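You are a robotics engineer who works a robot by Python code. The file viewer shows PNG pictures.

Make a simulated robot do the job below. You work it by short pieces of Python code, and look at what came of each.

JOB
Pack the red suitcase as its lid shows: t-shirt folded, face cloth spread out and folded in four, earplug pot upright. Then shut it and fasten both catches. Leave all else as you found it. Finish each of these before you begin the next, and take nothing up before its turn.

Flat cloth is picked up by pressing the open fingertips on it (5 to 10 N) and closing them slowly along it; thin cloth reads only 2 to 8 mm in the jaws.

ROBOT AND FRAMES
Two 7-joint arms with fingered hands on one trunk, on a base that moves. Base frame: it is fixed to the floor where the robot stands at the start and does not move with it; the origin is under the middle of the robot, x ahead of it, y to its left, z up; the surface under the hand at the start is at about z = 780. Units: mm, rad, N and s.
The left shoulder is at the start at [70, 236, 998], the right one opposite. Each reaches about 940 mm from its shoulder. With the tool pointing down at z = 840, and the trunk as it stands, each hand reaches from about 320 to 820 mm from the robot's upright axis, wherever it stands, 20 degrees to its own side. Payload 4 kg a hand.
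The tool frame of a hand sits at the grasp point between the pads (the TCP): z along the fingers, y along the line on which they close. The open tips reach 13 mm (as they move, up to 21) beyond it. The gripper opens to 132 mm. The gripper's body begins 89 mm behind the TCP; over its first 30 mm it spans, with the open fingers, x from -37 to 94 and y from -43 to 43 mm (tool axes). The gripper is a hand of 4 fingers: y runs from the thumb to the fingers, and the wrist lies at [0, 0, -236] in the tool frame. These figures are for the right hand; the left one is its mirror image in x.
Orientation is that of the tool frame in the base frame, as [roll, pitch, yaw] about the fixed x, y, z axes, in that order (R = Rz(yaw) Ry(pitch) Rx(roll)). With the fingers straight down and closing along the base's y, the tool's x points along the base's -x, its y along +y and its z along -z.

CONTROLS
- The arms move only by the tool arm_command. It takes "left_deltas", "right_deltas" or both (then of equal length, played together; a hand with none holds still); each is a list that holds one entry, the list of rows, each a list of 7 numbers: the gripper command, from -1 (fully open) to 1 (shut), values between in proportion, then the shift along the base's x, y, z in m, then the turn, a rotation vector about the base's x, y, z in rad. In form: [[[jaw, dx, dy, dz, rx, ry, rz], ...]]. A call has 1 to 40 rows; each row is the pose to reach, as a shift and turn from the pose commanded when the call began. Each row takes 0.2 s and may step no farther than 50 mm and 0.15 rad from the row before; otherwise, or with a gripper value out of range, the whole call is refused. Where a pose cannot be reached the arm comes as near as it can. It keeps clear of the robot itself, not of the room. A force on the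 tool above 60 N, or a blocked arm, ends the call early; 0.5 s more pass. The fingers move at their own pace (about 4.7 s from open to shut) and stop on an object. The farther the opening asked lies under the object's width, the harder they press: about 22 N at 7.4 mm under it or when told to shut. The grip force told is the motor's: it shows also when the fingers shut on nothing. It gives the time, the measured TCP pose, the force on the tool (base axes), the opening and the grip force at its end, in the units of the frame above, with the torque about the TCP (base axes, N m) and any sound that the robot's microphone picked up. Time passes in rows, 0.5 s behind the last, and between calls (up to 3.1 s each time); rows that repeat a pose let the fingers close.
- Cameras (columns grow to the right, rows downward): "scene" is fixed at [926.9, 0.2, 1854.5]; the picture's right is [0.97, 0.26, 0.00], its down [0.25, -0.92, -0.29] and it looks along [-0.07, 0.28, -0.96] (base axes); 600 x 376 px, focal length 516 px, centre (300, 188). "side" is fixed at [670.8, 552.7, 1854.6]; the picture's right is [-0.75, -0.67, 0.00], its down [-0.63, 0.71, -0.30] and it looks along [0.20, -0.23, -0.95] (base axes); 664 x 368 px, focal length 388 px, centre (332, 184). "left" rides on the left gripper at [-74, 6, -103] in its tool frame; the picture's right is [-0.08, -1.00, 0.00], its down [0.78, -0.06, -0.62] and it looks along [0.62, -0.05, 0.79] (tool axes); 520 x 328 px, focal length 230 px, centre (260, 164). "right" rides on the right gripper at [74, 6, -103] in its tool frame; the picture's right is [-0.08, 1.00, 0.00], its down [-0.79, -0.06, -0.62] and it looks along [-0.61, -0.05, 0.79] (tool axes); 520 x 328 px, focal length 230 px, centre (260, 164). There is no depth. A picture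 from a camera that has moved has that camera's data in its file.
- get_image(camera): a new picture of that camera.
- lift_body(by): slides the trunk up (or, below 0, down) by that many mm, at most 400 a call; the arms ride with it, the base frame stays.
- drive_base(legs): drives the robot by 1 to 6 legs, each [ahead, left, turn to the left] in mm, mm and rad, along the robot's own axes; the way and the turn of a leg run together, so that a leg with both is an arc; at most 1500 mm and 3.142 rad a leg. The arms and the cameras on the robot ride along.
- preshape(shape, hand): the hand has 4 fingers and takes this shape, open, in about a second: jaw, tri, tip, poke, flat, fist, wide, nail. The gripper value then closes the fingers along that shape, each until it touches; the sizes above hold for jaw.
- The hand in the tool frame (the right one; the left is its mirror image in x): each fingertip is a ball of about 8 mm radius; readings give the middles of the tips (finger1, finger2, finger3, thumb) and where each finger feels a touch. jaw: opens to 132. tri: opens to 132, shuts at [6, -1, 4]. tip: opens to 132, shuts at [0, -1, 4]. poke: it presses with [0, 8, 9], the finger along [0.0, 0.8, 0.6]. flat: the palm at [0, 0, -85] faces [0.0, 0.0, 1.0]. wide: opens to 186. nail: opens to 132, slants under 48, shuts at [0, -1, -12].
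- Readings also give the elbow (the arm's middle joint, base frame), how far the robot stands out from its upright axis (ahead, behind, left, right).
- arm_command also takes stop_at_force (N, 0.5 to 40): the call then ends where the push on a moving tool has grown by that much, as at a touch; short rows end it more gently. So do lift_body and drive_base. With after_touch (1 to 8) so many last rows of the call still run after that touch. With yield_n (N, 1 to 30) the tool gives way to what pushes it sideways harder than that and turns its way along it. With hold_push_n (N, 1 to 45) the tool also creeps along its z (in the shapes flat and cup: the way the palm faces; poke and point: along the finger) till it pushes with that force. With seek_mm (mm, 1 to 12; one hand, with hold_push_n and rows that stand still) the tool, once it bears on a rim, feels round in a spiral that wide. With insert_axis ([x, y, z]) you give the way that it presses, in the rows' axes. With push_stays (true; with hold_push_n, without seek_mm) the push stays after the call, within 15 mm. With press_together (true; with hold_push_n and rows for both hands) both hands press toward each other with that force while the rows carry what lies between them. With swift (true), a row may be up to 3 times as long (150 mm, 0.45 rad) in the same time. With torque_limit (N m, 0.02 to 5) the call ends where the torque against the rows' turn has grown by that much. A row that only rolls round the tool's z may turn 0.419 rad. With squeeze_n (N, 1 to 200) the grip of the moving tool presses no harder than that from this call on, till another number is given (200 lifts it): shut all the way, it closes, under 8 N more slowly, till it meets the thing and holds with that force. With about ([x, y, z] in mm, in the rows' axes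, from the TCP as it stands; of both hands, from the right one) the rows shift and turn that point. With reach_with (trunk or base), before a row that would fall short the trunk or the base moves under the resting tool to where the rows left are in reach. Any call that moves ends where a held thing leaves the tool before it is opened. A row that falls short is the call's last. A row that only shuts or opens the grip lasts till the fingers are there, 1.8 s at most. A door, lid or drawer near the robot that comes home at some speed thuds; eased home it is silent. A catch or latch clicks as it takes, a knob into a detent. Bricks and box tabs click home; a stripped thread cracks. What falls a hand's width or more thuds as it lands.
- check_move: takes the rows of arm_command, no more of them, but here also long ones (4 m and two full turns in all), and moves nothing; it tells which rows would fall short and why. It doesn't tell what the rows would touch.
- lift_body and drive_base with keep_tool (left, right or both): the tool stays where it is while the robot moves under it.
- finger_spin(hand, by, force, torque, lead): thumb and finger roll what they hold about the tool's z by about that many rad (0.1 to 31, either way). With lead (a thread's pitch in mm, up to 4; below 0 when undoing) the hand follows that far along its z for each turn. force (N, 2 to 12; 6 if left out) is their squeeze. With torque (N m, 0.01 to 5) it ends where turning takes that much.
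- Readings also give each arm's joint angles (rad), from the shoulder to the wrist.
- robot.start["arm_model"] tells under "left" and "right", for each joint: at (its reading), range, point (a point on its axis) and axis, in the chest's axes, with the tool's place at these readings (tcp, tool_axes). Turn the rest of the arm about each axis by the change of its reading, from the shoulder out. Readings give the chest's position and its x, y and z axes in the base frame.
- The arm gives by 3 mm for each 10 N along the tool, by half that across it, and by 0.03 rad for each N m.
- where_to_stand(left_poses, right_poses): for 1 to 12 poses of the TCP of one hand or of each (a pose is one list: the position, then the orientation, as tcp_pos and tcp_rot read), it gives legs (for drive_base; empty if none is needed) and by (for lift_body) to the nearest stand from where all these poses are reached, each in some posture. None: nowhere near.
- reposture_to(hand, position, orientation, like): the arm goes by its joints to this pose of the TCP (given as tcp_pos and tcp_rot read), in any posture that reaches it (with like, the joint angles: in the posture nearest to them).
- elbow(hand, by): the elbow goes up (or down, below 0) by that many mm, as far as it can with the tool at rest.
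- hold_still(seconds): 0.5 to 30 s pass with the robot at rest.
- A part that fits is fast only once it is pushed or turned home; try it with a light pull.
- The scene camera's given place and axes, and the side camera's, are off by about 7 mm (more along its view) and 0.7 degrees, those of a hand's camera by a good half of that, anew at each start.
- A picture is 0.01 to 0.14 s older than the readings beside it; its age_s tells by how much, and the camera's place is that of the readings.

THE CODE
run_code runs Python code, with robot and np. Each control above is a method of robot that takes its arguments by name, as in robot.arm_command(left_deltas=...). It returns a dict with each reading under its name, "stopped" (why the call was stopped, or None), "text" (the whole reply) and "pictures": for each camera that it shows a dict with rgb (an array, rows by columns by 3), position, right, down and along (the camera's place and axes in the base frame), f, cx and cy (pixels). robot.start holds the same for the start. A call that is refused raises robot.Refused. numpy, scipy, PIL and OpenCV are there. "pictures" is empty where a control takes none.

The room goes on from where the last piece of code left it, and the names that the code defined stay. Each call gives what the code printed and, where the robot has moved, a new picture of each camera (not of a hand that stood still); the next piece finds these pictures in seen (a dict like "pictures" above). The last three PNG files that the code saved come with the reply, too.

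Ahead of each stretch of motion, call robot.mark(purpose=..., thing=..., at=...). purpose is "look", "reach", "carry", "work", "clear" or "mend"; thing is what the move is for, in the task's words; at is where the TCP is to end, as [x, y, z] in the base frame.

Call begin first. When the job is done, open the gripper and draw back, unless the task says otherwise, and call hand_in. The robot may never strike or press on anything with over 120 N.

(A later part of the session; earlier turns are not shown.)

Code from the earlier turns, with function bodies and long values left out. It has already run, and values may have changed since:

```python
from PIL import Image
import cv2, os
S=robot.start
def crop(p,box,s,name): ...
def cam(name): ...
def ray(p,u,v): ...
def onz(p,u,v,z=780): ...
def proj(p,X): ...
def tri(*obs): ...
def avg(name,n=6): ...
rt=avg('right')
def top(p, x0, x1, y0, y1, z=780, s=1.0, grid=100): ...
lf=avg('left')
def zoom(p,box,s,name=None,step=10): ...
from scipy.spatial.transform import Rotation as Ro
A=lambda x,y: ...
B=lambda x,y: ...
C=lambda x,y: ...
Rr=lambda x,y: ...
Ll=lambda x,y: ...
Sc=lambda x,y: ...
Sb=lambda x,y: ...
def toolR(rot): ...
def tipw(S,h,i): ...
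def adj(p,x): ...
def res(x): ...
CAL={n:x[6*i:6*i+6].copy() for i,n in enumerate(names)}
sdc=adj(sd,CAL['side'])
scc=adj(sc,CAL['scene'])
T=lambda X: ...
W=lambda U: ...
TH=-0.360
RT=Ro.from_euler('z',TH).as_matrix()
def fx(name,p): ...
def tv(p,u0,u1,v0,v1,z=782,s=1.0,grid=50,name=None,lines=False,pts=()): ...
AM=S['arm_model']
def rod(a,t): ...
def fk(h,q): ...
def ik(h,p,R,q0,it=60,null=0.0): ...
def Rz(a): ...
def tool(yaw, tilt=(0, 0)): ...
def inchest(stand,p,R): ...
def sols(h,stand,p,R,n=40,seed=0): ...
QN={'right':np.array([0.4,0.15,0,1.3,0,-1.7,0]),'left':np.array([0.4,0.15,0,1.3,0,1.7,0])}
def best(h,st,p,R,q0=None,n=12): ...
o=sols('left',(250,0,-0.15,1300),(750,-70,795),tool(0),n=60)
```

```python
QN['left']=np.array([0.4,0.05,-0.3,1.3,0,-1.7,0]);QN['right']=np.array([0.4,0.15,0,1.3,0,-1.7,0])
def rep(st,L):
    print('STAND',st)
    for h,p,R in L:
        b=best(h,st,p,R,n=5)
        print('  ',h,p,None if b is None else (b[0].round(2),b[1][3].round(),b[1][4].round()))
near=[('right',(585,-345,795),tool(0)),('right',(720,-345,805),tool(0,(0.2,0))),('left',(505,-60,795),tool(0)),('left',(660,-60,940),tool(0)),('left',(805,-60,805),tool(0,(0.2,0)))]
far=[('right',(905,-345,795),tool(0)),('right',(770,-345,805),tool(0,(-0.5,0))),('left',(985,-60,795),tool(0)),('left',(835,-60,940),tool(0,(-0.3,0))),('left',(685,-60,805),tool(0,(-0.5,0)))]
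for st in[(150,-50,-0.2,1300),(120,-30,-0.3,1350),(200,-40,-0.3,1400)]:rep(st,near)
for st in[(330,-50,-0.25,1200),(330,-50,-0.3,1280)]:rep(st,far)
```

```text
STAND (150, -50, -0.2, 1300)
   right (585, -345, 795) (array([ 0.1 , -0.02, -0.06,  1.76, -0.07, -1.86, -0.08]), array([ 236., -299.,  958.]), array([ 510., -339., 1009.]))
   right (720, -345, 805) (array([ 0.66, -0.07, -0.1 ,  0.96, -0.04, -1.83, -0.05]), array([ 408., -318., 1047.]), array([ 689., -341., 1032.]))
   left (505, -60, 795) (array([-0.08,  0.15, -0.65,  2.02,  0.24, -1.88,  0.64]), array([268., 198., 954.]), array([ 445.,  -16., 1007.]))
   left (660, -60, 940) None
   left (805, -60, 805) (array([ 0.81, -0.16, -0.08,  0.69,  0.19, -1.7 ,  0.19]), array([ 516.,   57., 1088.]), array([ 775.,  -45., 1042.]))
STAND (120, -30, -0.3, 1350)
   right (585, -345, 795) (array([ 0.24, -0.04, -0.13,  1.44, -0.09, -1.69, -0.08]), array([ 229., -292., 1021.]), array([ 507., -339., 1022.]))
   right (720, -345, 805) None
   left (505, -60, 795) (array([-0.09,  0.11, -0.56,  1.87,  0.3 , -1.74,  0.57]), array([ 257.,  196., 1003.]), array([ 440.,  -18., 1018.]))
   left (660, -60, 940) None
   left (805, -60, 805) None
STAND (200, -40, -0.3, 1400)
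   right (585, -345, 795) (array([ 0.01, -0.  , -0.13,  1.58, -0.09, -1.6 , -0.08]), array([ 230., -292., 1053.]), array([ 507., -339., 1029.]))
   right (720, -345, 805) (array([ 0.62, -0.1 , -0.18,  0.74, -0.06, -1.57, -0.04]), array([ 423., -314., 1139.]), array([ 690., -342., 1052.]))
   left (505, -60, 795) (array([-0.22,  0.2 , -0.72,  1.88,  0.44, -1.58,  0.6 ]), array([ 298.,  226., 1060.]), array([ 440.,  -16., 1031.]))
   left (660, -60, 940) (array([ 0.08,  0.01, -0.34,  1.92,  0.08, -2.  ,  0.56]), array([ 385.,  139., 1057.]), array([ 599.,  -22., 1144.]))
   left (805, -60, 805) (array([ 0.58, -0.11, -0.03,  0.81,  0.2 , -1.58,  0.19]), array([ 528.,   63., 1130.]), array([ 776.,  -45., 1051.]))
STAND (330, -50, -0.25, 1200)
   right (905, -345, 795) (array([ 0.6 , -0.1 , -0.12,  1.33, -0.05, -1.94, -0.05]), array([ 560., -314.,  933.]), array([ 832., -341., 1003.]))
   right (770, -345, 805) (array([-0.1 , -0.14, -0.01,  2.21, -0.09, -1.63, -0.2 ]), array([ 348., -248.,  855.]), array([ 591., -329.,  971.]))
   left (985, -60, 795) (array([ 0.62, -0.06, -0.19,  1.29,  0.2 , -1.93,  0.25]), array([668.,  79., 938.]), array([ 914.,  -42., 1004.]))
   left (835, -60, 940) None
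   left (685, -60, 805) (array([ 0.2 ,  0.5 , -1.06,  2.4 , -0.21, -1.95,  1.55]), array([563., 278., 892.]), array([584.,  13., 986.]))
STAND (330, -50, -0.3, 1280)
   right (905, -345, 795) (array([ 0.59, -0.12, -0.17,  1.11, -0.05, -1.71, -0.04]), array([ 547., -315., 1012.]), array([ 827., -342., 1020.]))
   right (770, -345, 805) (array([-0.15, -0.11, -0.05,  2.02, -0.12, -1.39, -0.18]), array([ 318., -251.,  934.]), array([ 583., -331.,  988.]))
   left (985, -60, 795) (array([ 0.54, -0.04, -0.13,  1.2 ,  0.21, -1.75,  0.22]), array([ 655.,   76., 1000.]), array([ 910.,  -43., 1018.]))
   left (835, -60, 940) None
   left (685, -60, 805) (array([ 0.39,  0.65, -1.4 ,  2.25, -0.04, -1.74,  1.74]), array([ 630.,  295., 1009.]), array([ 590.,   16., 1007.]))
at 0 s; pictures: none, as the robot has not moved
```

```python
def ikc(h,p,R,q0,w=0.3,n=6):
    # IK pulled toward mid-range posture
    q,ok=ik(h,p,R,q0,it=30)
    lo,hi=AM[h]['rg'].T
    for k in range(n):
        x,Q,pts,axs=fk(h,q);J=np.r_[np.cross(axs,x-pts).T/300,axs.T]
        N=np.linalg.svd(J)[2][-1]
        g=(QN[h]-q)*0.3+2*(np.maximum(0,lo+0.3-q)-np.maximum(0,q-hi+0.3))
        q2,ok2=ik(h,p,R,np.clip(q+N*np.clip(N@g,-.3,.3),lo,hi),it=10)
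        if ok2:q,ok=q2,ok2
    return q,ok
def evalst(st,L,verbose=False):
    worst=9;el=999;qs={h:QN[h] for h in QN};bad=0
    for h,p,R in L:
        pc,Rc=inchest(st,p,R);q,ok=ikc(h,pc,Rc,qs[h],n=3);lo,hi=AM[h]['rg'].T
        if ok:qs[h]=q
        else:bad+=1
        mg=np.minimum(q-lo,hi-q);mg[3]=min(mg[3],q[3]-0.3)
        worst=min(worst,mg.min());pts=fk(h,q)[2]@Rz(st[2]).T+[st[0],st[1],st[3]]
        el=min(el,pts[1:4,1].min())
        if verbose:print('  ',h,np.round(p),ok,q,pts[3].round(),pts[4].round())
    return bad,round(worst,2),round(el)
near=[('right',(600,-325,795),tool(0)),('right',(650,-325,840),tool(0,(0.1,0.1))),('right',(720,-325,805),tool(0,(0.25,0.1))),('left',(520,-60,795),tool(0)),('left',(660,-60,890),tool(0,(0.0,0))),('left',(790,-60,805),tool(0,(0.25,0)))]
far=[('right',(890,-325,795),tool(0)),('right',(840,-325,840),tool(0,(-0.3,0.1))),('right',(780,-325,805),tool(0,(-0.6,0.1))),('left',(970,-60,795),tool(0)),('left',(835,-60,890),tool(0,(-0.3,0))),('left',(700,-60,805),tool(0,(-0.6,0)))]
import itertools
for nm,L,us in(('near',near,(150,200,250)),('far',far,(250,300,350))):
    o=[]
    for st in itertools.product(us,(-40,10,60),(-0.15,-0.35,-0.55),(1300,1380,1450)):
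        e=evalst(st,L)
        if e[0]==0:o.append((e,st))
    o.sort(key=lambda a:-a[0][1]-min(0,a[0][2]+280)/100)
    print(nm);[print(a) for a in o[:10]]
```

```text
near
((0, np.float64(0.24), -277), (250, 10, -0.35, 1450))
((0, np.float64(0.19), -247), (250, 60, -0.35, 1450))
((0, np.float64(0.12), -248), (200, 60, -0.35, 1380))
((0, np.float64(0.1), -277), (200, 10, -0.35, 1380))
((0, np.float64(0.1), -278), (250, 10, -0.15, 1380))
((0, np.float64(0.09), -250), (250, 60, -0.35, 1380))
((0, np.float64(0.08), -279), (250, 10, -0.35, 1380))
((0, np.float64(0.08), -272), (250, 10, -0.55, 1380))
((0, np.float64(0.08), -244), (250, 60, -0.55, 1380))
((0, np.float64(0.04), -247), (250, 60, -0.15, 1380))
far
((0, np.float64(0.3), -273), (350, 10, -0.35, 1380))
((0, np.float64(0.24), -245), (350, 60, -0.35, 1380))
((0, np.float64(0.15), -265), (350, 10, -0.15, 1380))
((0, np.float64(0.14), -268), (300, 10, -0.15, 1300))
((0, np.float64(0.14), -249), (300, 60, -0.35, 1300))
((0, np.float64(0.13), -276), (300, 10, -0.35, 1300))
((0, np.float64(0.13), -261), (350, 10, -0.15, 1300))
((0, np.float64(0.13), -278), (350, 10, -0.35, 1450))
((0, np.float64(0.09), -269), (350, 10, -0.35, 1300))
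((0, np.float64(0.09), -228), (350, 60, -0.15, 1300))
at 0 s; pictures: none, as the robot has not moved
```

```python
ST={'r':S}
def upd(r):
    rr=dict(ST['r']);rr.update({k:v for k,v in r.items() if k!='pictures'});ST['r']=rr;return r
def pose(h):
    r=ST['r'];return T(r[h+'_tcp_pos']),RT.T@toolR(r[h+'_tcp_rot'])
def stand():
    r=ST['r'];x,y,a=r['robot x, y, heading'];p=T([x,y,0]);return (p[0],p[1],a-TH,r['chest position'][2])
def show(r=None,hs=('left','right')):
    if r is not None and r.get('stopped'):print('STOPPED',r['stopped'])
    if r is not None:
        for l in r['text'].split('\n'):
            if not any(l.startswith(k) for k in('t:','left_','right_','trunk travel','robot x','stands out','chest ')) or 'touch' in l:print(' |',l)
    q=ST['r'];print('t',q['t'],'stand',np.round(stand(),2))
    for h in hs:
        p,R=pose(h);print(h,p.round(1),'z',R[:,2].round(2),'y',R[:,1].round(2),'F',T(q[h+'_wrist_force']).round(1),'open',q[h+'_opening'],'grip',q[h+'_grip_force'],'el',T(q[h+'_elbow']).round(),'q',np.array(q[h+'_joint angles']))
def leg(u,v,a):
    s=stand();th=a-s[2];d=(Rz(s[2]).T@np.array([u-s[0],v-s[1],0]))[:2]
    if abs(th)>1e-4:
        V=np.array([[np.sin(th),-(1-np.cos(th))],[1-np.cos(th),np.sin(th)]])/th;d=np.linalg.solve(V,d)
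    return [float(d[0]),float(d[1]),float(th)]
def mark(pu,th,p):robot.mark(purpose=pu,thing=th,at=[float(a) for a in W(p)])
print(leg(240,20,-0.35))
mark('reach','t-shirt',(520,-60,795))
r=upd(robot.lift_body(by=400));show(r)
r=upd(robot.drive_base(legs=[leg(240,20,-0.35)]));show(r)
```

```text
[246.74025860278442, 20.614753868033866, -0.711]
t 5.4 stand [  -1.46   -1.51    0.36 1397.2 ]
left [ 263.4  533.5 1375.4] z [ 0.  0. -1.] y [-0.35  0.94  0.  ] F [-0.2 -0.3  0.1] open 131.8 grip 0.1 el [ -35.  436. 1689.] q [-0.07  2.56  0.19  1.85 -1.22  0.94 -2.55]
right [ 515.4  198.  1422.6] z [ 0.    0.01 -1.  ] y [-0.35  0.94  0.  ] F [-0.  -0.2  0. ] open 131.8 grip 0.2 el [ 313.  -34. 1659.] q [ 2.53 -0.21 -2.35  1.01 -1.46  1.28  0.88]
t 8.3 stand [ 247.13   22.18   -0.35 1397.3 ]
left [ 795.3  253.6 1375.6] z [ 0.  0. -1.] y [0.35 0.94 0.  ] F [-0.5  0.1 -0.1] open 131.8 grip 0.0 el [ 504.  375. 1689.] q [-0.07  2.57  0.19  1.85 -1.23  0.94 -2.55]
right [ 768.  -165.  1422.2] z [ 0.  0. -1.] y [0.35 0.94 0.01] F [-0.2  0.2  0.2] open 131.8 grip 0.1 el [ 462. -208. 1659.] q [ 2.53 -0.21 -2.35  1.01 -1.46  1.28  0.88]
at 8 s; pictures: scene, right, left, side
```

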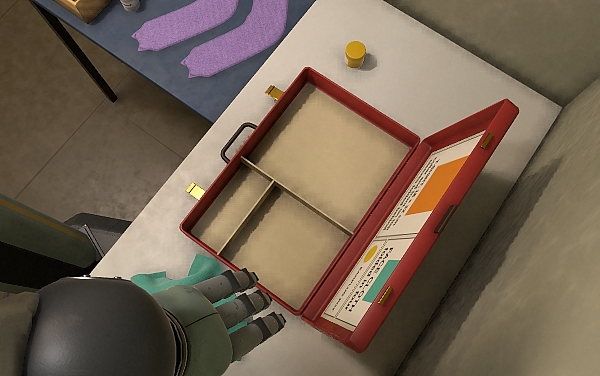

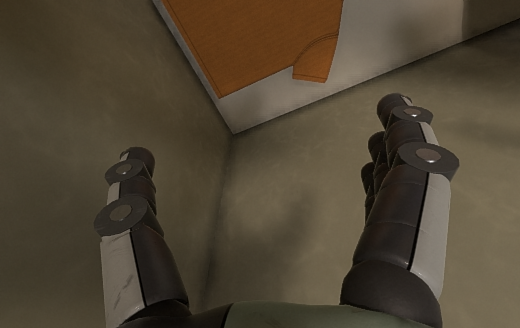

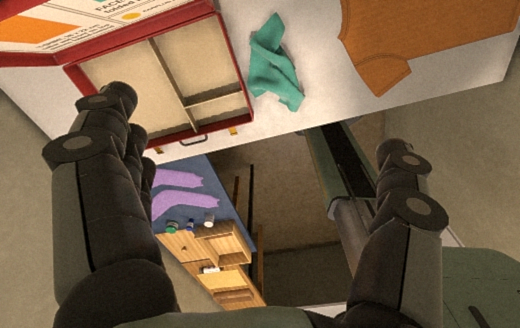

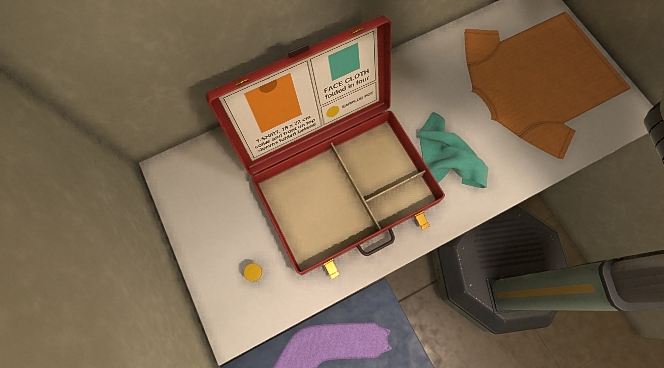

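```python
sd1=fx('side',avg('side'));tv(sd1,400,1080,-430,380,s=1.6,name='a.png')
st=stand()
def jpath(h,q0,q1,st,n=10):
    for s in np.linspace(0,1,n+1):
        q=q0+(q1-q0)*s;x,R,pts,_=fk(h,q);Q=Rz(st[2]);o=np.array([st[0],st[1],st[3]])
        print(round(s,1),(Q@x+o).round(),'el',(Q@pts[3]+o).round(),'w',(Q@pts[5]+o).round())
TG={'right':((630,-230,900),tool(0)),'left':((560,20,900),tool(0))}
QT={}
for h in TG:
    pc,Rc=inchest(st,*TG[h]);q,ok=ikc(h,pc,Rc,QN[h],n=8);QT[h]=q;print(h,ok,q)
    jpath(h,np.array(ST['r'][h+'_joint angles']),q,st)
```

```text
right True [ 0.05 -0.03 -0.31  1.84 -0.04 -1.89  0.01]
0.0 [ 759. -164. 1427.] el [ 458. -207. 1660.] w [ 756. -165. 1663.]
0.1 [ 787. -121. 1302.] el [ 510. -228. 1605.] w [ 794. -121. 1538.]
0.2 [ 799.  -37. 1202.] el [ 547. -245. 1539.] w [ 793.  -67. 1437.]
0.3 [ 797.   70. 1151.] el [ 570. -258. 1465.] w [ 771.  -16. 1370.]
0.4 [ 800.  164. 1156.] el [ 575. -266. 1388.] w [ 743.   21. 1336.]
0.5 [ 824.  205. 1195.] el [ 564. -269. 1310.] w [ 723.   35. 1324.]
0.6 [ 869.  172. 1222.] el [ 536. -267. 1236.] w [ 715.   21. 1318.]
0.7 [ 903.   76. 1196.] el [ 491. -261. 1170.] w [ 714.  -20. 1301.]
0.8 [ 886.  -49. 1110.] el [ 432. -251. 1115.] w [ 709.  -82. 1263.]
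0.9 [ 792. -160.  995.] el [ 360. -237. 1074.] w [ 684. -155. 1205.]
1.0 [ 630. -230.  900.] el [ 280. -221. 1052.] w [ 630. -230. 1136.]
left True [-0.25  0.26 -0.6   2.22  0.22 -1.87  0.78]
0.0 [ 786.  255. 1380.] el [ 500.  374. 1690.] w [ 784.  254. 1617.]
0.1 [ 837.  284. 1306.] el [ 523.  434. 1638.] w [ 806.  305. 1540.]
0.2 [ 877.  290. 1229.] el [ 538.  483. 1572.] w [ 813.  336. 1452.]
0.3 [ 902.  280. 1155.] el [ 544.  516. 1496.] w [ 806.  344. 1361.]
0.4 [ 911.  259. 1089.] el [ 540.  534. 1415.] w [ 786.  332. 1276.]
0.5 [ 904.  234. 1032.] el [ 526.  534. 1333.] w [ 755.  300. 1203.]
0.6 [877. 208. 980.] el [ 503.  517. 1256.] w [ 716.  253. 1147.]
0.7 [828. 177. 935.] el [ 473.  483. 1186.] w [ 673.  195. 1113.]
0.8 [756. 137. 900.] el [ 437.  435. 1129.] w [ 631.  134. 1100.]
0.9 [664.  84. 884.] el [ 398.  376. 1087.] w [ 592.   74. 1109.]
1.0 [560.  20. 900.] el [ 359.  307. 1062.] w [ 560.   20. 1136.]
at 8 s; pictures: a.png
```

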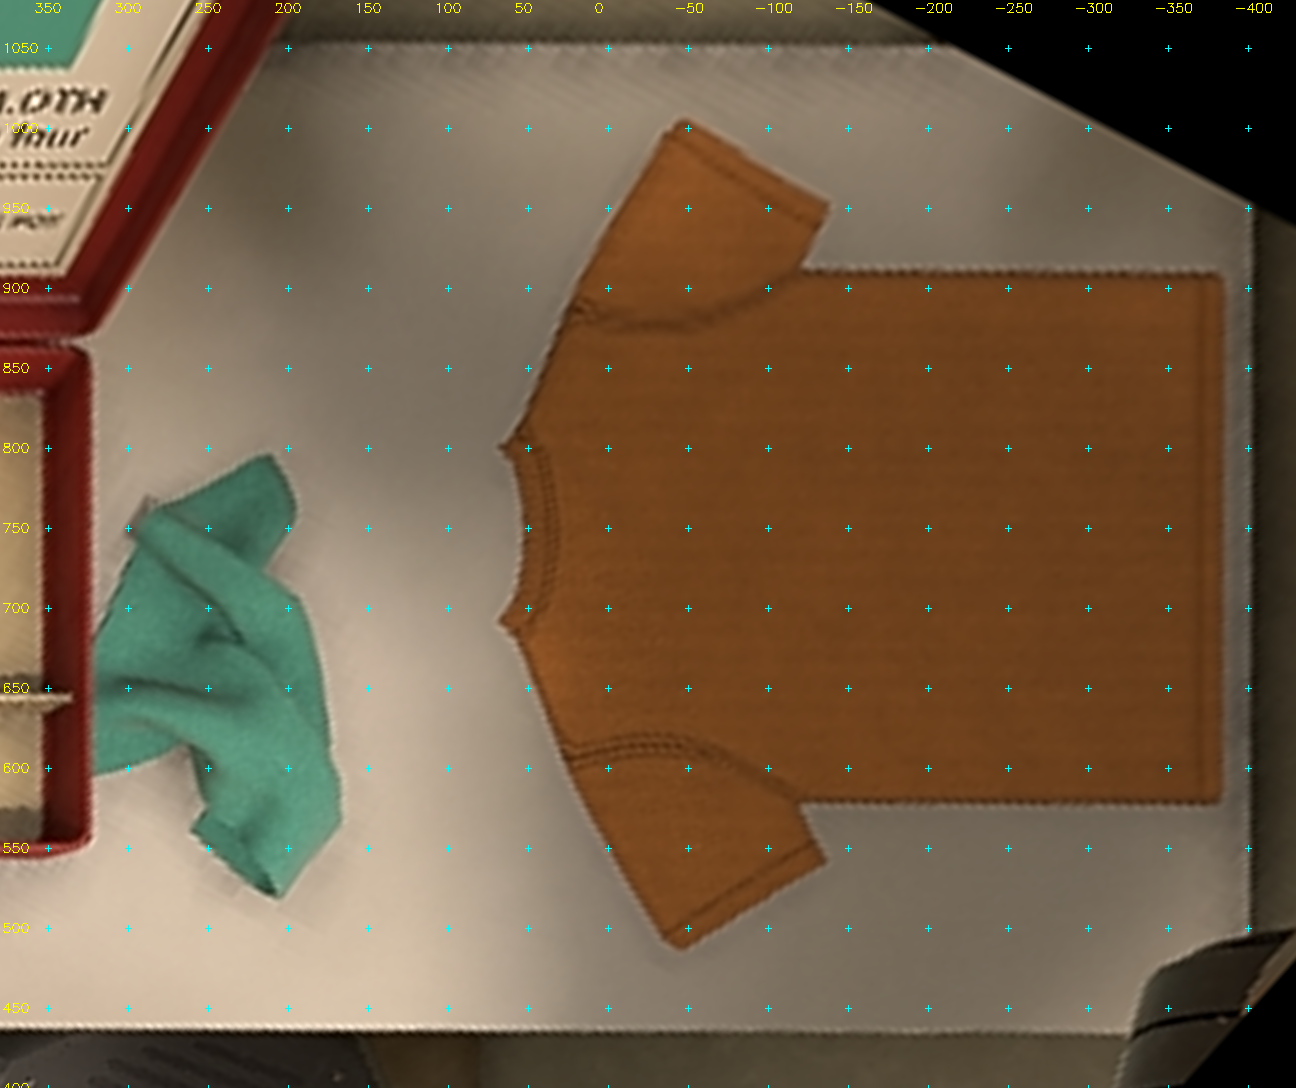

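```python
def body(h,q,st):
    x,R,pts,_=fk(h,q);Q=Rz(st[2]);o=np.array([st[0],st[1],st[3]])
    x=Q@x+o;R=Q@R;p=pts@Q.T+o
    sx=1 if h=='right' else -1
    S_=[(x+R@[0,70,-5],30),(x+R@[0,-70,-5],30),(x+R@[0,0,-100],65),(x+R@[sx*75,0,-105],30),(p[5],55),(p[4],60),((p[4]+p[3])/2,55),(p[3],65),((p[3]+p[2])/2,60)]
    return x,R,np.array([s[0] for s in S_]),np.array([s[1] for s in S_])
def boxd(c,lo,hi):
    return np.linalg.norm(np.maximum(0,np.maximum(np.array(lo)-c,c-np.array(hi))),axis=-1)
def clear(c,r):
    return min((c[:,1]+410-r).min(),(1060-c[:,0]-r).min(),(boxd(c,(835,350,780),(965,800,1150))-r).min(),(c[:,2]-800-r).min())
def hopcost(h,qs,st,other):
    L=0;cl=999;dev=0
    for a,b in zip(qs[:-1],qs[1:]):
        xs=[]
        for s in np.linspace(0,1,8):
            x,R,c,r=body(h,a+(b-a)*s,st);xs.append(x);cl=min(cl,clear(c,r))
            cl=min(cl,(np.linalg.norm(c[:,None]-other[0][None],axis=-1)-r[:,None]-other[1][None]).min())
            cc=(c[:6]-[st[0],st[1],st[3]])@Rz(st[2]);cl=min(cl,(boxd(cc,(-200,-170,-1200),(130,170,150))-r[:6]).min())
        xs=np.array(xs);L+=np.linalg.norm(np.diff(xs,axis=0),axis=1).sum()
        d=xs[-1]-xs[0];t=np.clip((xs-xs[0])@d/(d@d+1e-6),0,1);dev=max(dev,np.linalg.norm(xs-xs[0]-t[:,None]*d,axis=1).max())
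    return L,cl,dev
from scipy.optimize import minimize
def findvia(h,q0,q1,st,other):
    lo,hi=AM[h]['rg'].T
    def f(v):
        v=np.clip(v,lo+.1,hi-.1);L,cl,dev=hopcost(h,[q0,v,q1],st,other)
        return L+8*max(0,80-cl)+6*max(0,dev-130)+60*(np.abs(v-q0).max()+np.abs(q1-v).max())+20*np.linalg.norm(v-(q0+q1)/2)
    s=minimize(f,(q0+q1)/2,method='Powell',options=dict(maxfev=900));v=np.clip(s.x,lo+.1,hi-.1)
    return v,hopcost(h,[q0,v,q1],st,other)
qn={h:np.array(ST['r'][h+'_joint angles']) for h in QT}
vR,c=findvia('right',qn['right'],QT['right'],st,body('left',qn['left'],st)[2:]);print(vR,c)
jpath('right',qn['right'],vR,st,4);jpath('right',vR,QT['right'],st,4)
vL,c=findvia('left',qn['left'],QT['left'],st,body('right',QT['right'],st)[2:]);print(vL,c)
jpath('left',qn['left'],vL,st,4);jpath('left',vL,QT['left'],st,4)
print(hopcost('left',[qn['left'],QT['left']],st,body('right',QT['right'],st)[2:]))
```

```text
[ 1.1  -0.3  -1.14  0.98 -1.37 -1.44  0.44] (np.float64(818.2684819214312), np.float64(74.99228018080044), np.float64(45.6590627673263))
0.0 [ 759. -164. 1427.] el [ 458. -207. 1660.] w [ 756. -165. 1663.]
0.2 [ 832. -143. 1280.] el [ 530. -219. 1574.] w [ 800. -100. 1510.]
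0.5 [ 883.  -80. 1175.] el [ 570. -222. 1472.] w [ 797.  -37. 1391.]
0.8 [ 905.  -36. 1114.] el [ 577. -216. 1365.] w [ 775.    9. 1306.]
1.0 [ 889.  -59. 1066.] el [ 550. -201. 1263.] w [ 751.   30. 1236.]
0.0 [ 889.  -59. 1066.] el [ 550. -201. 1263.] w [ 751.   30. 1236.]
0.2 [ 862.  -39. 1029.] el [ 509. -213. 1189.] w [ 739.   19. 1223.]
0.5 [821. -79. 993.] el [ 448. -220. 1126.] w [ 729.  -36. 1207.]
0.8 [ 746. -154.  945.] el [ 370. -222. 1078.] w [ 699. -127. 1175.]
1.0 [ 630. -230.  900.] el [ 280. -221. 1052.] w [ 630. -230. 1136.]
[-0.03  1.93 -0.2   2.41 -0.68 -0.28 -0.88] (np.float64(764.9956943671605), np.float64(36.82688668316365), np.float64(99.89996649763192))
0.0 [ 786.  255. 1380.] el [ 500.  374. 1690.] w [ 784.  254. 1617.]
0.2 [ 810.  286. 1302.] el [ 512.  420. 1656.] w [ 782.  283. 1537.]
0.5 [ 821.  283. 1228.] el [ 522.  460. 1614.] w [ 765.  294. 1458.]
0.8 [ 818.  250. 1170.] el [ 529.  492. 1566.] w [ 732.  286. 1387.]
1.0 [ 800.  198. 1135.] el [ 534.  516. 1513.] w [ 687.  263. 1332.]
0.0 [ 800.  198. 1135.] el [ 534.  516. 1513.] w [ 687.  263. 1332.]
0.2 [ 833.  153. 1089.] el [ 534.  535. 1365.] w [ 676.  234. 1247.]
0.5 [ 816.  139. 1018.] el [ 498.  502. 1225.] w [ 646.  180. 1178.]
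0.8 [721. 106. 932.] el [ 434.  422. 1118.] w [ 604.  105. 1138.]
1.0 [560.  20. 900.] el [ 359.  307. 1062.] w [ 560.   20. 1136.]
(np.float64(847.7232796381492), np.float64(-30.0), np.float64(270.24302842134387))
at 8 s; pictures: none, as the robot has not moved
```

```python
def eul(R):return [float(a) for a in Ro.from_matrix(RT@R).as_euler('xyz')]
def repo(h,p,R,q):
    r=upd(robot.reposture_to(hand=h,position=[float(a) for a in W(p)],orientation=eul(R),like=[float(a) for a in q]));show(r,(h,));return r
def repoq(h,q):
    x,R,_,_=body(h,q,stand());return repo(h,x,R,q)
mark('reach','t-shirt',(600,-325,795))
repoq('right',vR);repo('right',*TG['right'],QT['right'])
mark('reach','t-shirt',(520,-60,795))
repoq('left',vL);r=repo('left',*TG['left'],QT['left'])
print(r['text'])
```

```text
t 13.2 stand [ 247.     22.24   -0.35 1397.2 ]
right [ 889.   -59.3 1066.5] z [ 0.58 -0.38 -0.72] y [ 0.07  0.91 -0.42] F [-0.4 -1.5 -0.4] open 131.8 grip 0.1 el [ 533. -211. 1222.] q [ 0.96 -0.26 -1.01  1.13 -1.15 -1.62  0.13]
t 16.5 stand [ 247.     22.24   -0.35 1397.6 ]
right [ 630.5 -230.   900.1] z [-0. -0. -1.] y [ 1.  0. -0.] F [0.8 1.9 2. ] open 131.8 grip 0.0 el [ 278. -220. 1052.] q [ 0.04 -0.03 -0.31  1.85 -0.05 -1.9   0.01]
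t 19.9 stand [ 247.     22.24   -0.35 1397.5 ]
left [ 800.3  199.1 1135.6] z [ 0.48 -0.28 -0.84] y [-0.76  0.34 -0.55] F [-0.8  0.8  1.9] open 131.8 grip 0.1 el [ 532.  520. 1508.] q [ 0.02  1.91 -0.23  2.43 -0.71 -0.28 -0.88]
t 24.4 stand [ 247.     22.24   -0.35 1397.2 ]
left [559.3  19.7 900.7] z [-0.  0. -1.] y [ 1. -0. -0.] F [-1.9  0.7  1.6] open 131.8 grip 0.1 el [ 362.  310. 1062.] q [-0.25  0.27 -0.62  2.23  0.23 -1.88  0.8 ]
t: 24.4
left_tcp_pos: [530.4, -178.6, 900.7]
left_tcp_rot: [-3.138, 0.0, 1.21]
left_wrist_force: [-1.5, 1.3, 1.6]
left_wrist_torque: [-0.24, -0.27, 0.01]
left_opening: 131.8
left_grip_force: 0.1
left_shape: jaw
left_fingertips: [[-22.8, 74.3, 5.1], [0.8, 74.5, 4.9], [22.3, 74.3, 4.8], [0.0, -75.7, 3.6]]
left_joint angles: [-0.253, 0.271, -0.616, 2.231, 0.225, -1.876, 0.796]
left_elbow: [448.0, 163.0, 1062.0]
right_tcp_pos: [508.1, -437.3, 900.0]
right_tcp_rot: [3.14, 0.0, 1.211]
right_wrist_force: [1.4, 1.2, 2.2]
right_wrist_torque: [-0.22, 0.23, 0.0]
right_opening: 131.8
right_grip_force: 0.0
right_shape: jaw
right_fingertips: [[22.9, 73.8, 5.5], [0.4, 74.0, 5.6], [-23.0, 73.9, 4.7], [0.1, -75.3, 3.4]]
right_joint angles: [0.035, -0.028, -0.312, 1.855, -0.052, -1.895, 0.012]
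right_elbow: [182.9, -303.9, 1052.1]
trunk travel left (down, up): [-877.0, 63.0]
robot x, y, heading: [239.0, -66.2, -0.708]
stands out: [530.0, 290.0, 380.0, 300.0]
chest position: [240.3, -67.9, 1397.2]
chest axes: [[0.7589, -0.6512, -0.0017], [0.6512, 0.7589, -0.0002], [0.0014, -0.0009, 1.0]]
at 24 s; pictures: scene, right, left, side
```

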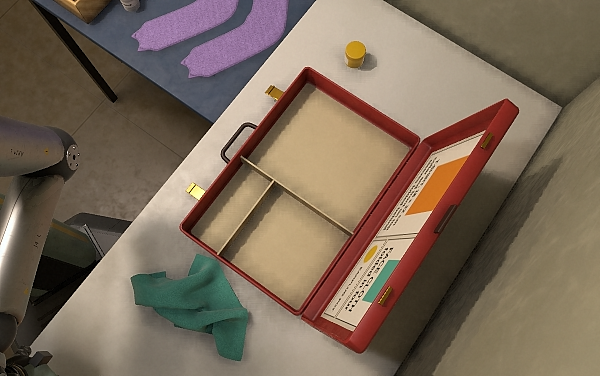

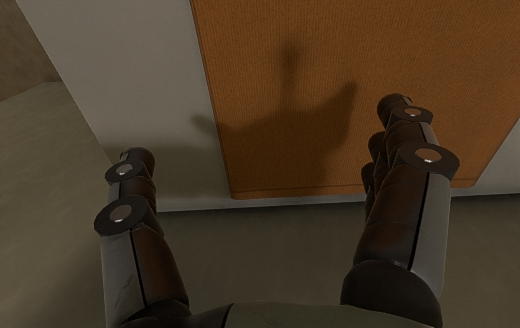

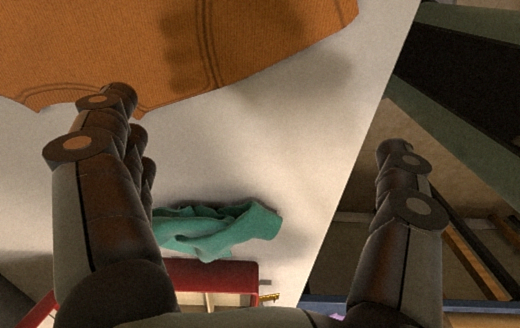

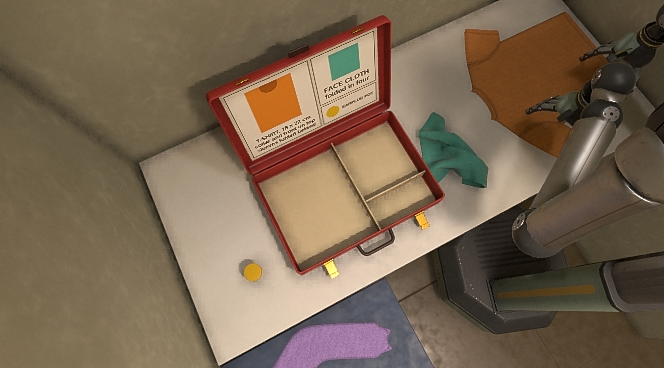

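```python
tv(seen['right'],480,850,-430,-150,s=3,grid=25,name='a.png')
tv(seen['left'],430,850,-120,160,s=3,grid=25,name='b.png')
zoom(seen['left'],(0,0,520,200),3,'c.png',20)
```

```text
at 24 s; pictures: a.png, b.png, c.png
```

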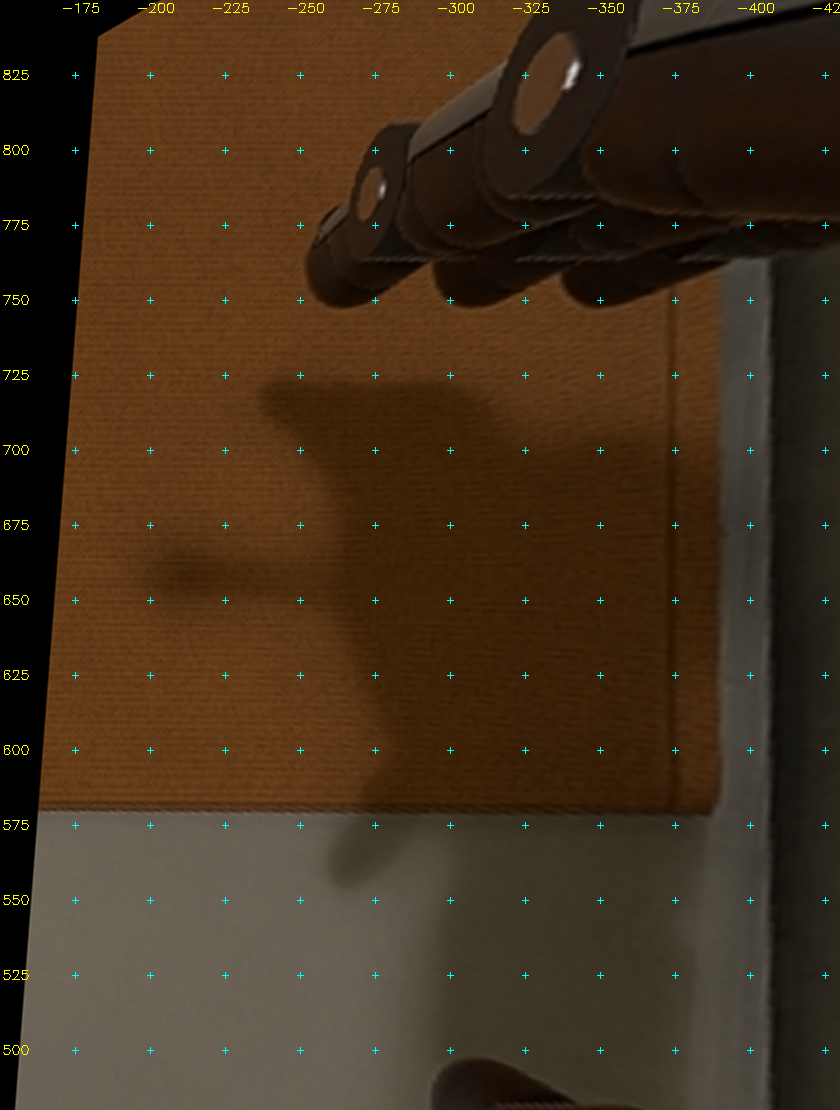

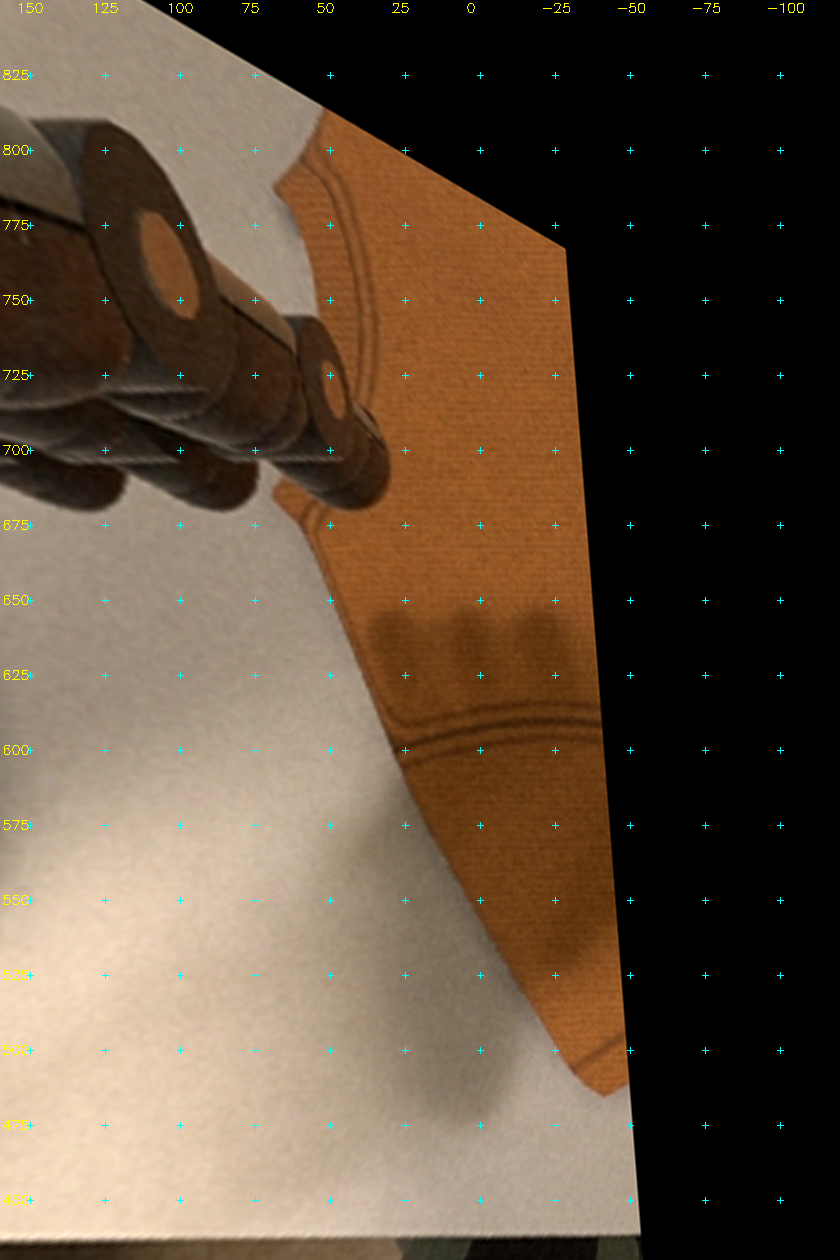

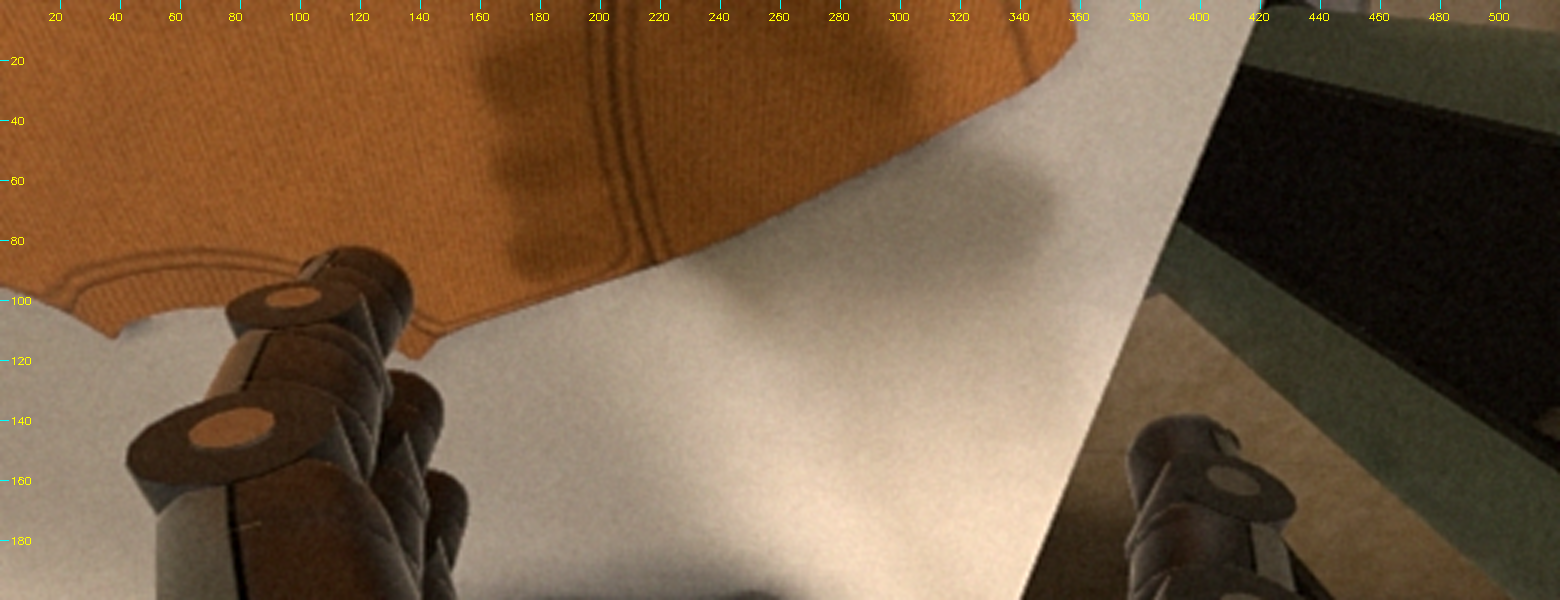

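```python
from scipy.spatial.transform import Slerp
JAW={'left':-1.0,'right':-1.0}
def jw(mm):return float(np.clip(1-mm/66,-1,1))
def build(L=None,R=None,step=40,astep=0.13):
    H={h:w for h,w in(('left',L),('right',R)) if w is not None}
    n=len(next(iter(H.values())));cur={h:pose(h)+(JAW[h],) for h in H};p0={h:pose(h) for h in H};rows={h:[] for h in H}
    for i in range(n):
        tg={};k=1
        for h in H:
            w=tuple(H[h][i])+(None,)*3
            p=cur[h][0] if w[0] is None else np.array(w[0],float);Q=cur[h][1] if w[1] is None else w[1];j=cur[h][2] if w[2] is None else jw(w[2])
            tg[h]=(p,Q,j)
            k=max(k,int(np.ceil(np.linalg.norm(p-cur[h][0])/step-1e-6)),int(np.ceil(Ro.from_matrix(Q@cur[h][1].T).magnitude()/astep-1e-6)),w[3] or 1)
        for h in H:
            rv=Ro.from_matrix(tg[h][1]@cur[h][1].T).as_rotvec()
            for s in np.arange(1,k+1)/k:
                p=cur[h][0]+(tg[h][0]-cur[h][0])*s;Q=Ro.from_rotvec(rv*s).as_matrix()@cur[h][1]
                rows[h].append([tg[h][2]]+[float(a) for a in W(p-p0[h][0])/1000]+[float(a) for a in W(Ro.from_matrix(Q@p0[h][1].T).as_rotvec())])
            cur[h]=tg[h]
    return rows
def chk(L=None,R=None,**kw):
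    rows=build(L,R,**kw);print('rows',len(next(iter(rows.values()))));r=robot.check_move(**{h+'_deltas':[v] for h,v in rows.items()});print(r['text']);return r
def go(L=None,R=None,step=40,astep=0.13,quiet=False,**kw):
    rows=build(L,R,step,astep)
    r=upd(robot.arm_command(**{h+'_deltas':[v] for h,v in rows.items()},**kw))
    for h in rows:JAW[h]=rows[h][-1][0]
    if not quiet:show(r,tuple(rows))
    return r
def tips(h):
    p,R=pose(h);return p+np.array(ST['r'][h+'_fingertips'])@R.T
Lw=[((535,-50,850),tool(0),34),((529,-66,815),tool(0),34)]
Rw=[((610,-315,850),tool(0),34),((606,-328,815),tool(0),34)]
chk(Lw,Rw,step=14)
mark('reach','t-shirt',(606,-328,797))
r=go(Lw,Rw,step=14)
print(ST['r']['left_fingertips'],ST['r']['right_fingertips'])
```

```text
rows 11
every row is in reach
left fingertips at the last pose, as now bent (base frame): [[534.0, -296.0, 810.0], [542.0, -274.0, 810.0], [550.0, -253.0, 810.0], [401.0, -221.0, 810.0]]
right fingertips at the last pose, as now bent (base frame): [[529.0, -525.0, 810.0], [521.0, -546.0, 810.0], [513.0, -568.0, 810.0], [382.0, -494.0, 811.0]]
 | left joints allow a turn about the tool's z of: [3.84, -2.793]
 | right joints allow a turn about the tool's z of: [4.363, -3.665]
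t 27.6 stand [ 247.     22.24   -0.35 1397.1 ]
left [529.5 -65.8 814.8] z [ 0.  0. -1.] y [ 1. -0.  0.] F [-1.8  0.9  1.8] open 34.1 grip 0.1 el [ 383.  263. 1052.] q [-0.13  0.18 -0.84  1.88  0.2  -1.66  1.  ]
right [ 606.  -328.2  814.8] z [ 0.  0. -1.] y [1. 0. 0.] F [0.9 1.4 2.2] open 33.8 grip 0.2 el [ 258. -229. 1050.] q [-0.01 -0.01 -0.05  1.68 -0.09 -1.66 -0.21]
[[-22.7, 24.9, 5.0], [-0.8, 24.1, 5.4], [23.7, 25.0, 5.3], [-0.5, -27.1, 4.3]] [[23.2, 25.0, 4.8], [0.2, 25.0, 4.9], [-22.9, 25.1, 4.8], [0.4, -26.3, 3.1]]
at 28 s; pictures: scene, right, left, side
```

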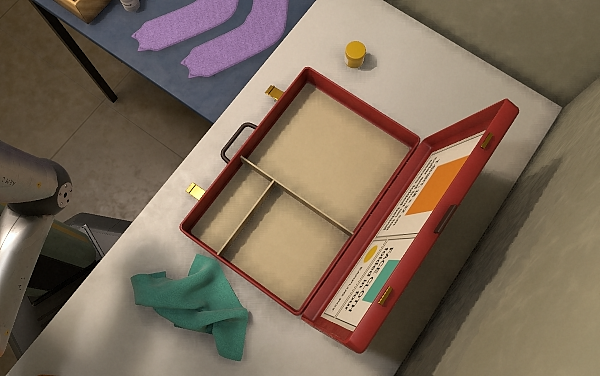

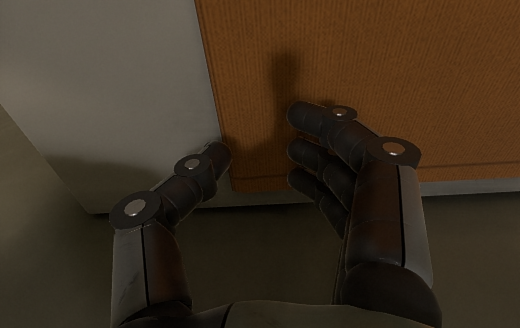

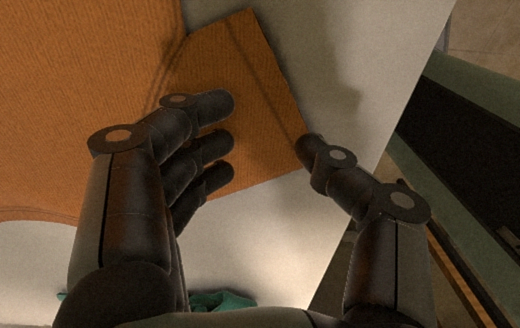

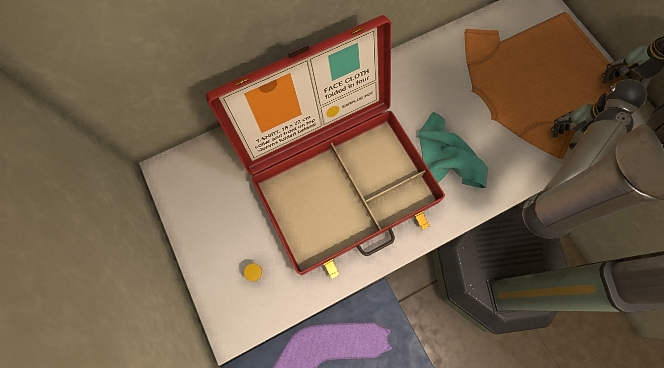

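```python
mark('reach','t-shirt',(608,-328,795))
Rt=tool(0,(-0.035,0))
r=go([((531,-64,801),Rt,34)],[((608,-328,801),Rt,34)],step=7,quiet=True)
r=go([(None,None,34,5)],[(None,None,34,5)],hold_push_n=8)
print(r['text'])
```

```text
| left joints allow a turn about the tool's z of: [5.236, -2.967]
 | right joints allow a turn about the tool's z of: [4.538, -4.014]
t 29.8 stand [ 247.     22.24   -0.35 1397.1 ]
left [531.4 -64.1 793.8] z [ 0.03 -0.   -1.  ] y [1.   0.   0.03] F [-2.   1.   1.8] open 34.1 grip 0.1 el [ 387.  269. 1052.] q [-0.12  0.2  -0.86  1.83  0.21 -1.58  1.02]
right [ 608.6 -327.8  795.9] z [ 0.03 -0.   -1.  ] y [1.   0.   0.03] F [1.2 1.4 5.5] open 34.1 grip 0.1 el [ 254. -228. 1050.] q [-0.03 -0.   -0.05  1.64 -0.08 -1.58 -0.21]
t: 29.8
left_tcp_pos: [474.7, -247.2, 793.8]
left_tcp_rot: [3.112, 0.002, 1.211]
left_wrist_force: [-1.5, 1.6, 1.8]
left_mean force: [-1.42, 1.24, 1.64]
left_wrist_torque: [-0.28, -0.23, 0.0]
left_opening: 34.1
left_grip_force: 0.1
left_shape: jaw
left_fingertips: [[-22.7, 24.9, 5.0], [-0.8, 24.1, 5.4], [23.7, 25.0, 5.3], [-0.5, -27.1, 4.3]]
left_joint angles: [-0.124, 0.195, -0.864, 1.826, 0.208, -1.583, 1.023]
left_elbow: [457.0, 115.1, 1052.0]
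right_tcp_pos: [454.1, -521.2, 795.9]
right_tcp_rot: [3.11, 0.003, 1.211]
right_wrist_force: [1.6, 0.9, 5.5]
right_mean force: [1.48, 1.19, 3.01]
right_wrist_torque: [-0.17, 0.32, 0.0]
right_opening: 34.1
right_grip_force: 0.1
right_shape: jaw
right_fingertips: [[23.2, 25.0, 4.8], [0.2, 25.0, 4.9], [-22.9, 25.1, 4.8], [0.4, -26.3, 3.1]]
right_joint angles: [-0.026, -0.003, -0.054, 1.637, -0.084, -1.58, -0.211]
right_elbow: [156.9, -303.2, 1050.0]
left joints allow a turn about the tool's z of: [5.236, -2.967]
right joints allow a turn about the tool's z of: [4.538, -4.014]
trunk travel left (down, up): [-877.0, 63.0]
robot x, y, heading: [239.0, -66.2, -0.708]
stands out: [530.0, 290.0, 350.0, 290.0]
chest position: [239.9, -68.2, 1397.1]
chest axes: [[0.7589, -0.6512, -0.0015], [0.6512, 0.7589, 0.0002], [0.001, -0.0011, 1.0]]
at 30 s; pictures: scene, right, left, side
```

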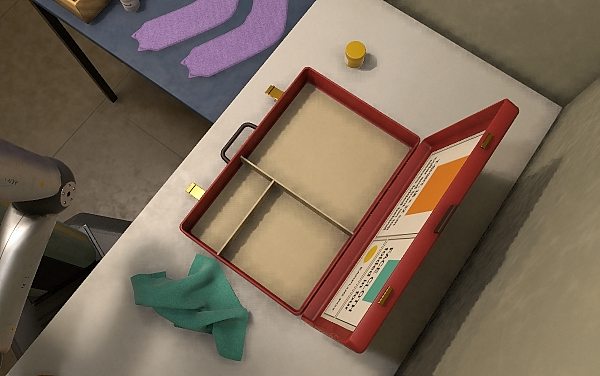

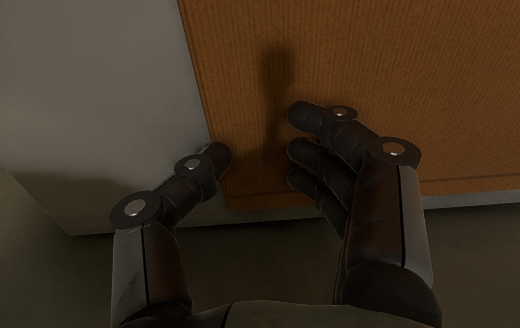

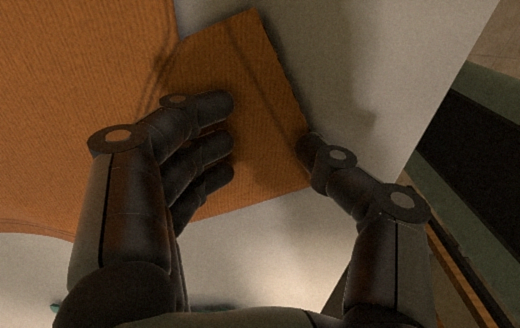

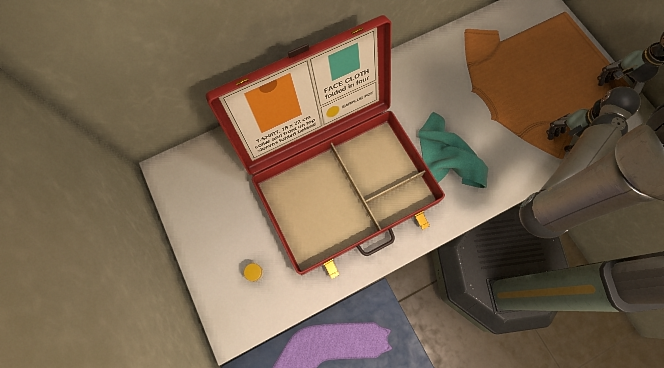

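```python
r=go([(None,None,34,7)],[(None,None,34,7)],hold_push_n=8)
fz=[ST['r'][h+'_wrist_force'][2] for h in('left','right')]
if min(fz)>5.5:
    mark('work','t-shirt',(608,-328,794))
    seq=[(None,None,o) for o in(29,24,19,14,9,4,0,0,0)]
    r=go(seq,seq,hold_push_n=8)
    print(ST['r']['left_fingertips'],ST['r']['right_fingertips'])
```

```text
| left joints allow a turn about the tool's z of: [5.236, -2.967]
 | right joints allow a turn about the tool's z of: [4.538, -4.014]
t 31.5 stand [ 247.     22.24   -0.35 1397.3 ]
left [531.  -64.5 792.4] z [ 0.03 -0.01 -1.  ] y [ 1.   -0.    0.03] F [-1.9  0.8  6.6] open 33.5 grip 0.0 el [ 387.  269. 1052.] q [-0.12  0.2  -0.87  1.82  0.21 -1.57  1.02]
right [ 609.6 -327.9  796.1] z [ 0.03 -0.   -1.  ] y [1.   0.   0.03] F [0.5 1.3 9.1] open 34.1 grip 0.0 el [ 256. -229. 1050.] q [-0.02 -0.   -0.06  1.63 -0.08 -1.58 -0.21]
 | left joints allow a turn about the tool's z of: [5.411, -2.967]
 | right joints allow a turn about the tool's z of: [4.538, -4.014]
t 35.4 stand [ 247.     22.24   -0.35 1397.3 ]
left [532.1 -65.1 789.9] z [ 0.04 -0.01 -1.  ] y [1.   0.   0.04] F [-2.6  0.7  8.9] open 4.3 grip 22.1 el [ 390.  270. 1052.] q [-0.12  0.2  -0.88  1.81  0.21 -1.56  1.03]
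right [ 608.7 -327.3  794.3] z [ 0.03 -0.   -1.  ] y [1.   0.   0.03] F [-0.   1.7  7.6] open 5.3 grip 22.1 el [ 255. -228. 1049.] q [-0.02 -0.   -0.06  1.63 -0.08 -1.57 -0.21]
[[-22.7, 0.7, 3.2], [-0.1, 13.4, 5.5], [23.6, -0.5, 1.2], [-0.2, -3.9, -0.5]] [[22.8, 2.3, 1.2], [-0.8, 13.5, 4.6], [-23.3, 0.7, 0.9], [-0.2, -4.3, 0.0]]
at 35 s; pictures: scene, right, left, side
```

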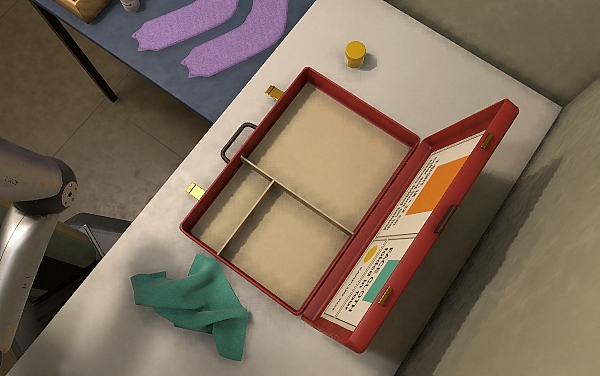

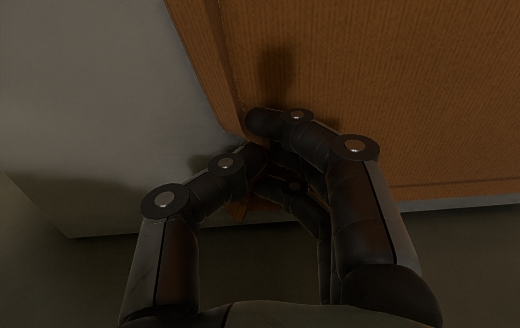

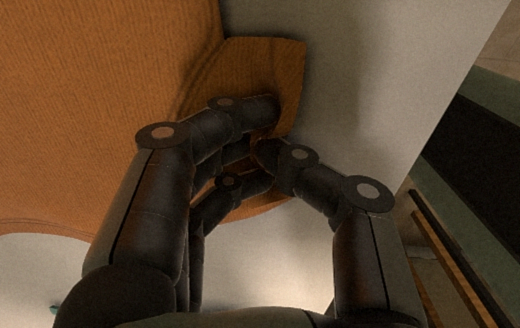

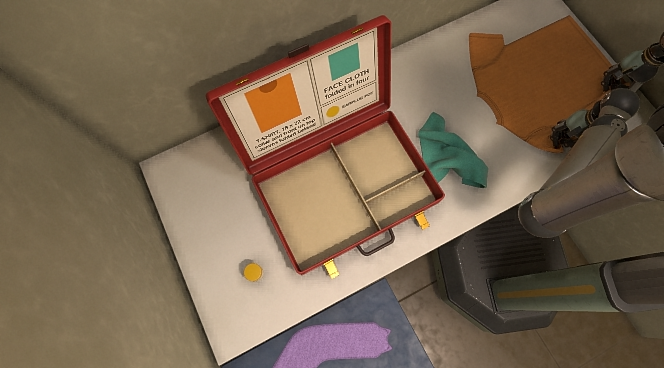

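```python
def gain(p,g):
    q=dict(p);q['rgb']=np.clip(255*(p['rgb']/255.)**g,0,255).astype(np.uint8);return q
def views(g=0.6):
    a=zoom(gain(seen['left'],g),(60,0,460,300),2,None,1000);b=zoom(gain(seen['right'],g),(60,0,460,300),2,None,1000)
    Image.fromarray(np.hstack([a,b])).save('b.png')
def side(u0=400,u1=1080,v0=-430,v1=380,s=1.6,z=782,n=3,name='a.png'):
    p=fx('side',avg('side',n));tv(gain(p,0.8),u0,u1,v0,v1,s=s,z=z,name=name);return p
side();views()
```

```text
at 35 s; pictures: a.png, b.png
```

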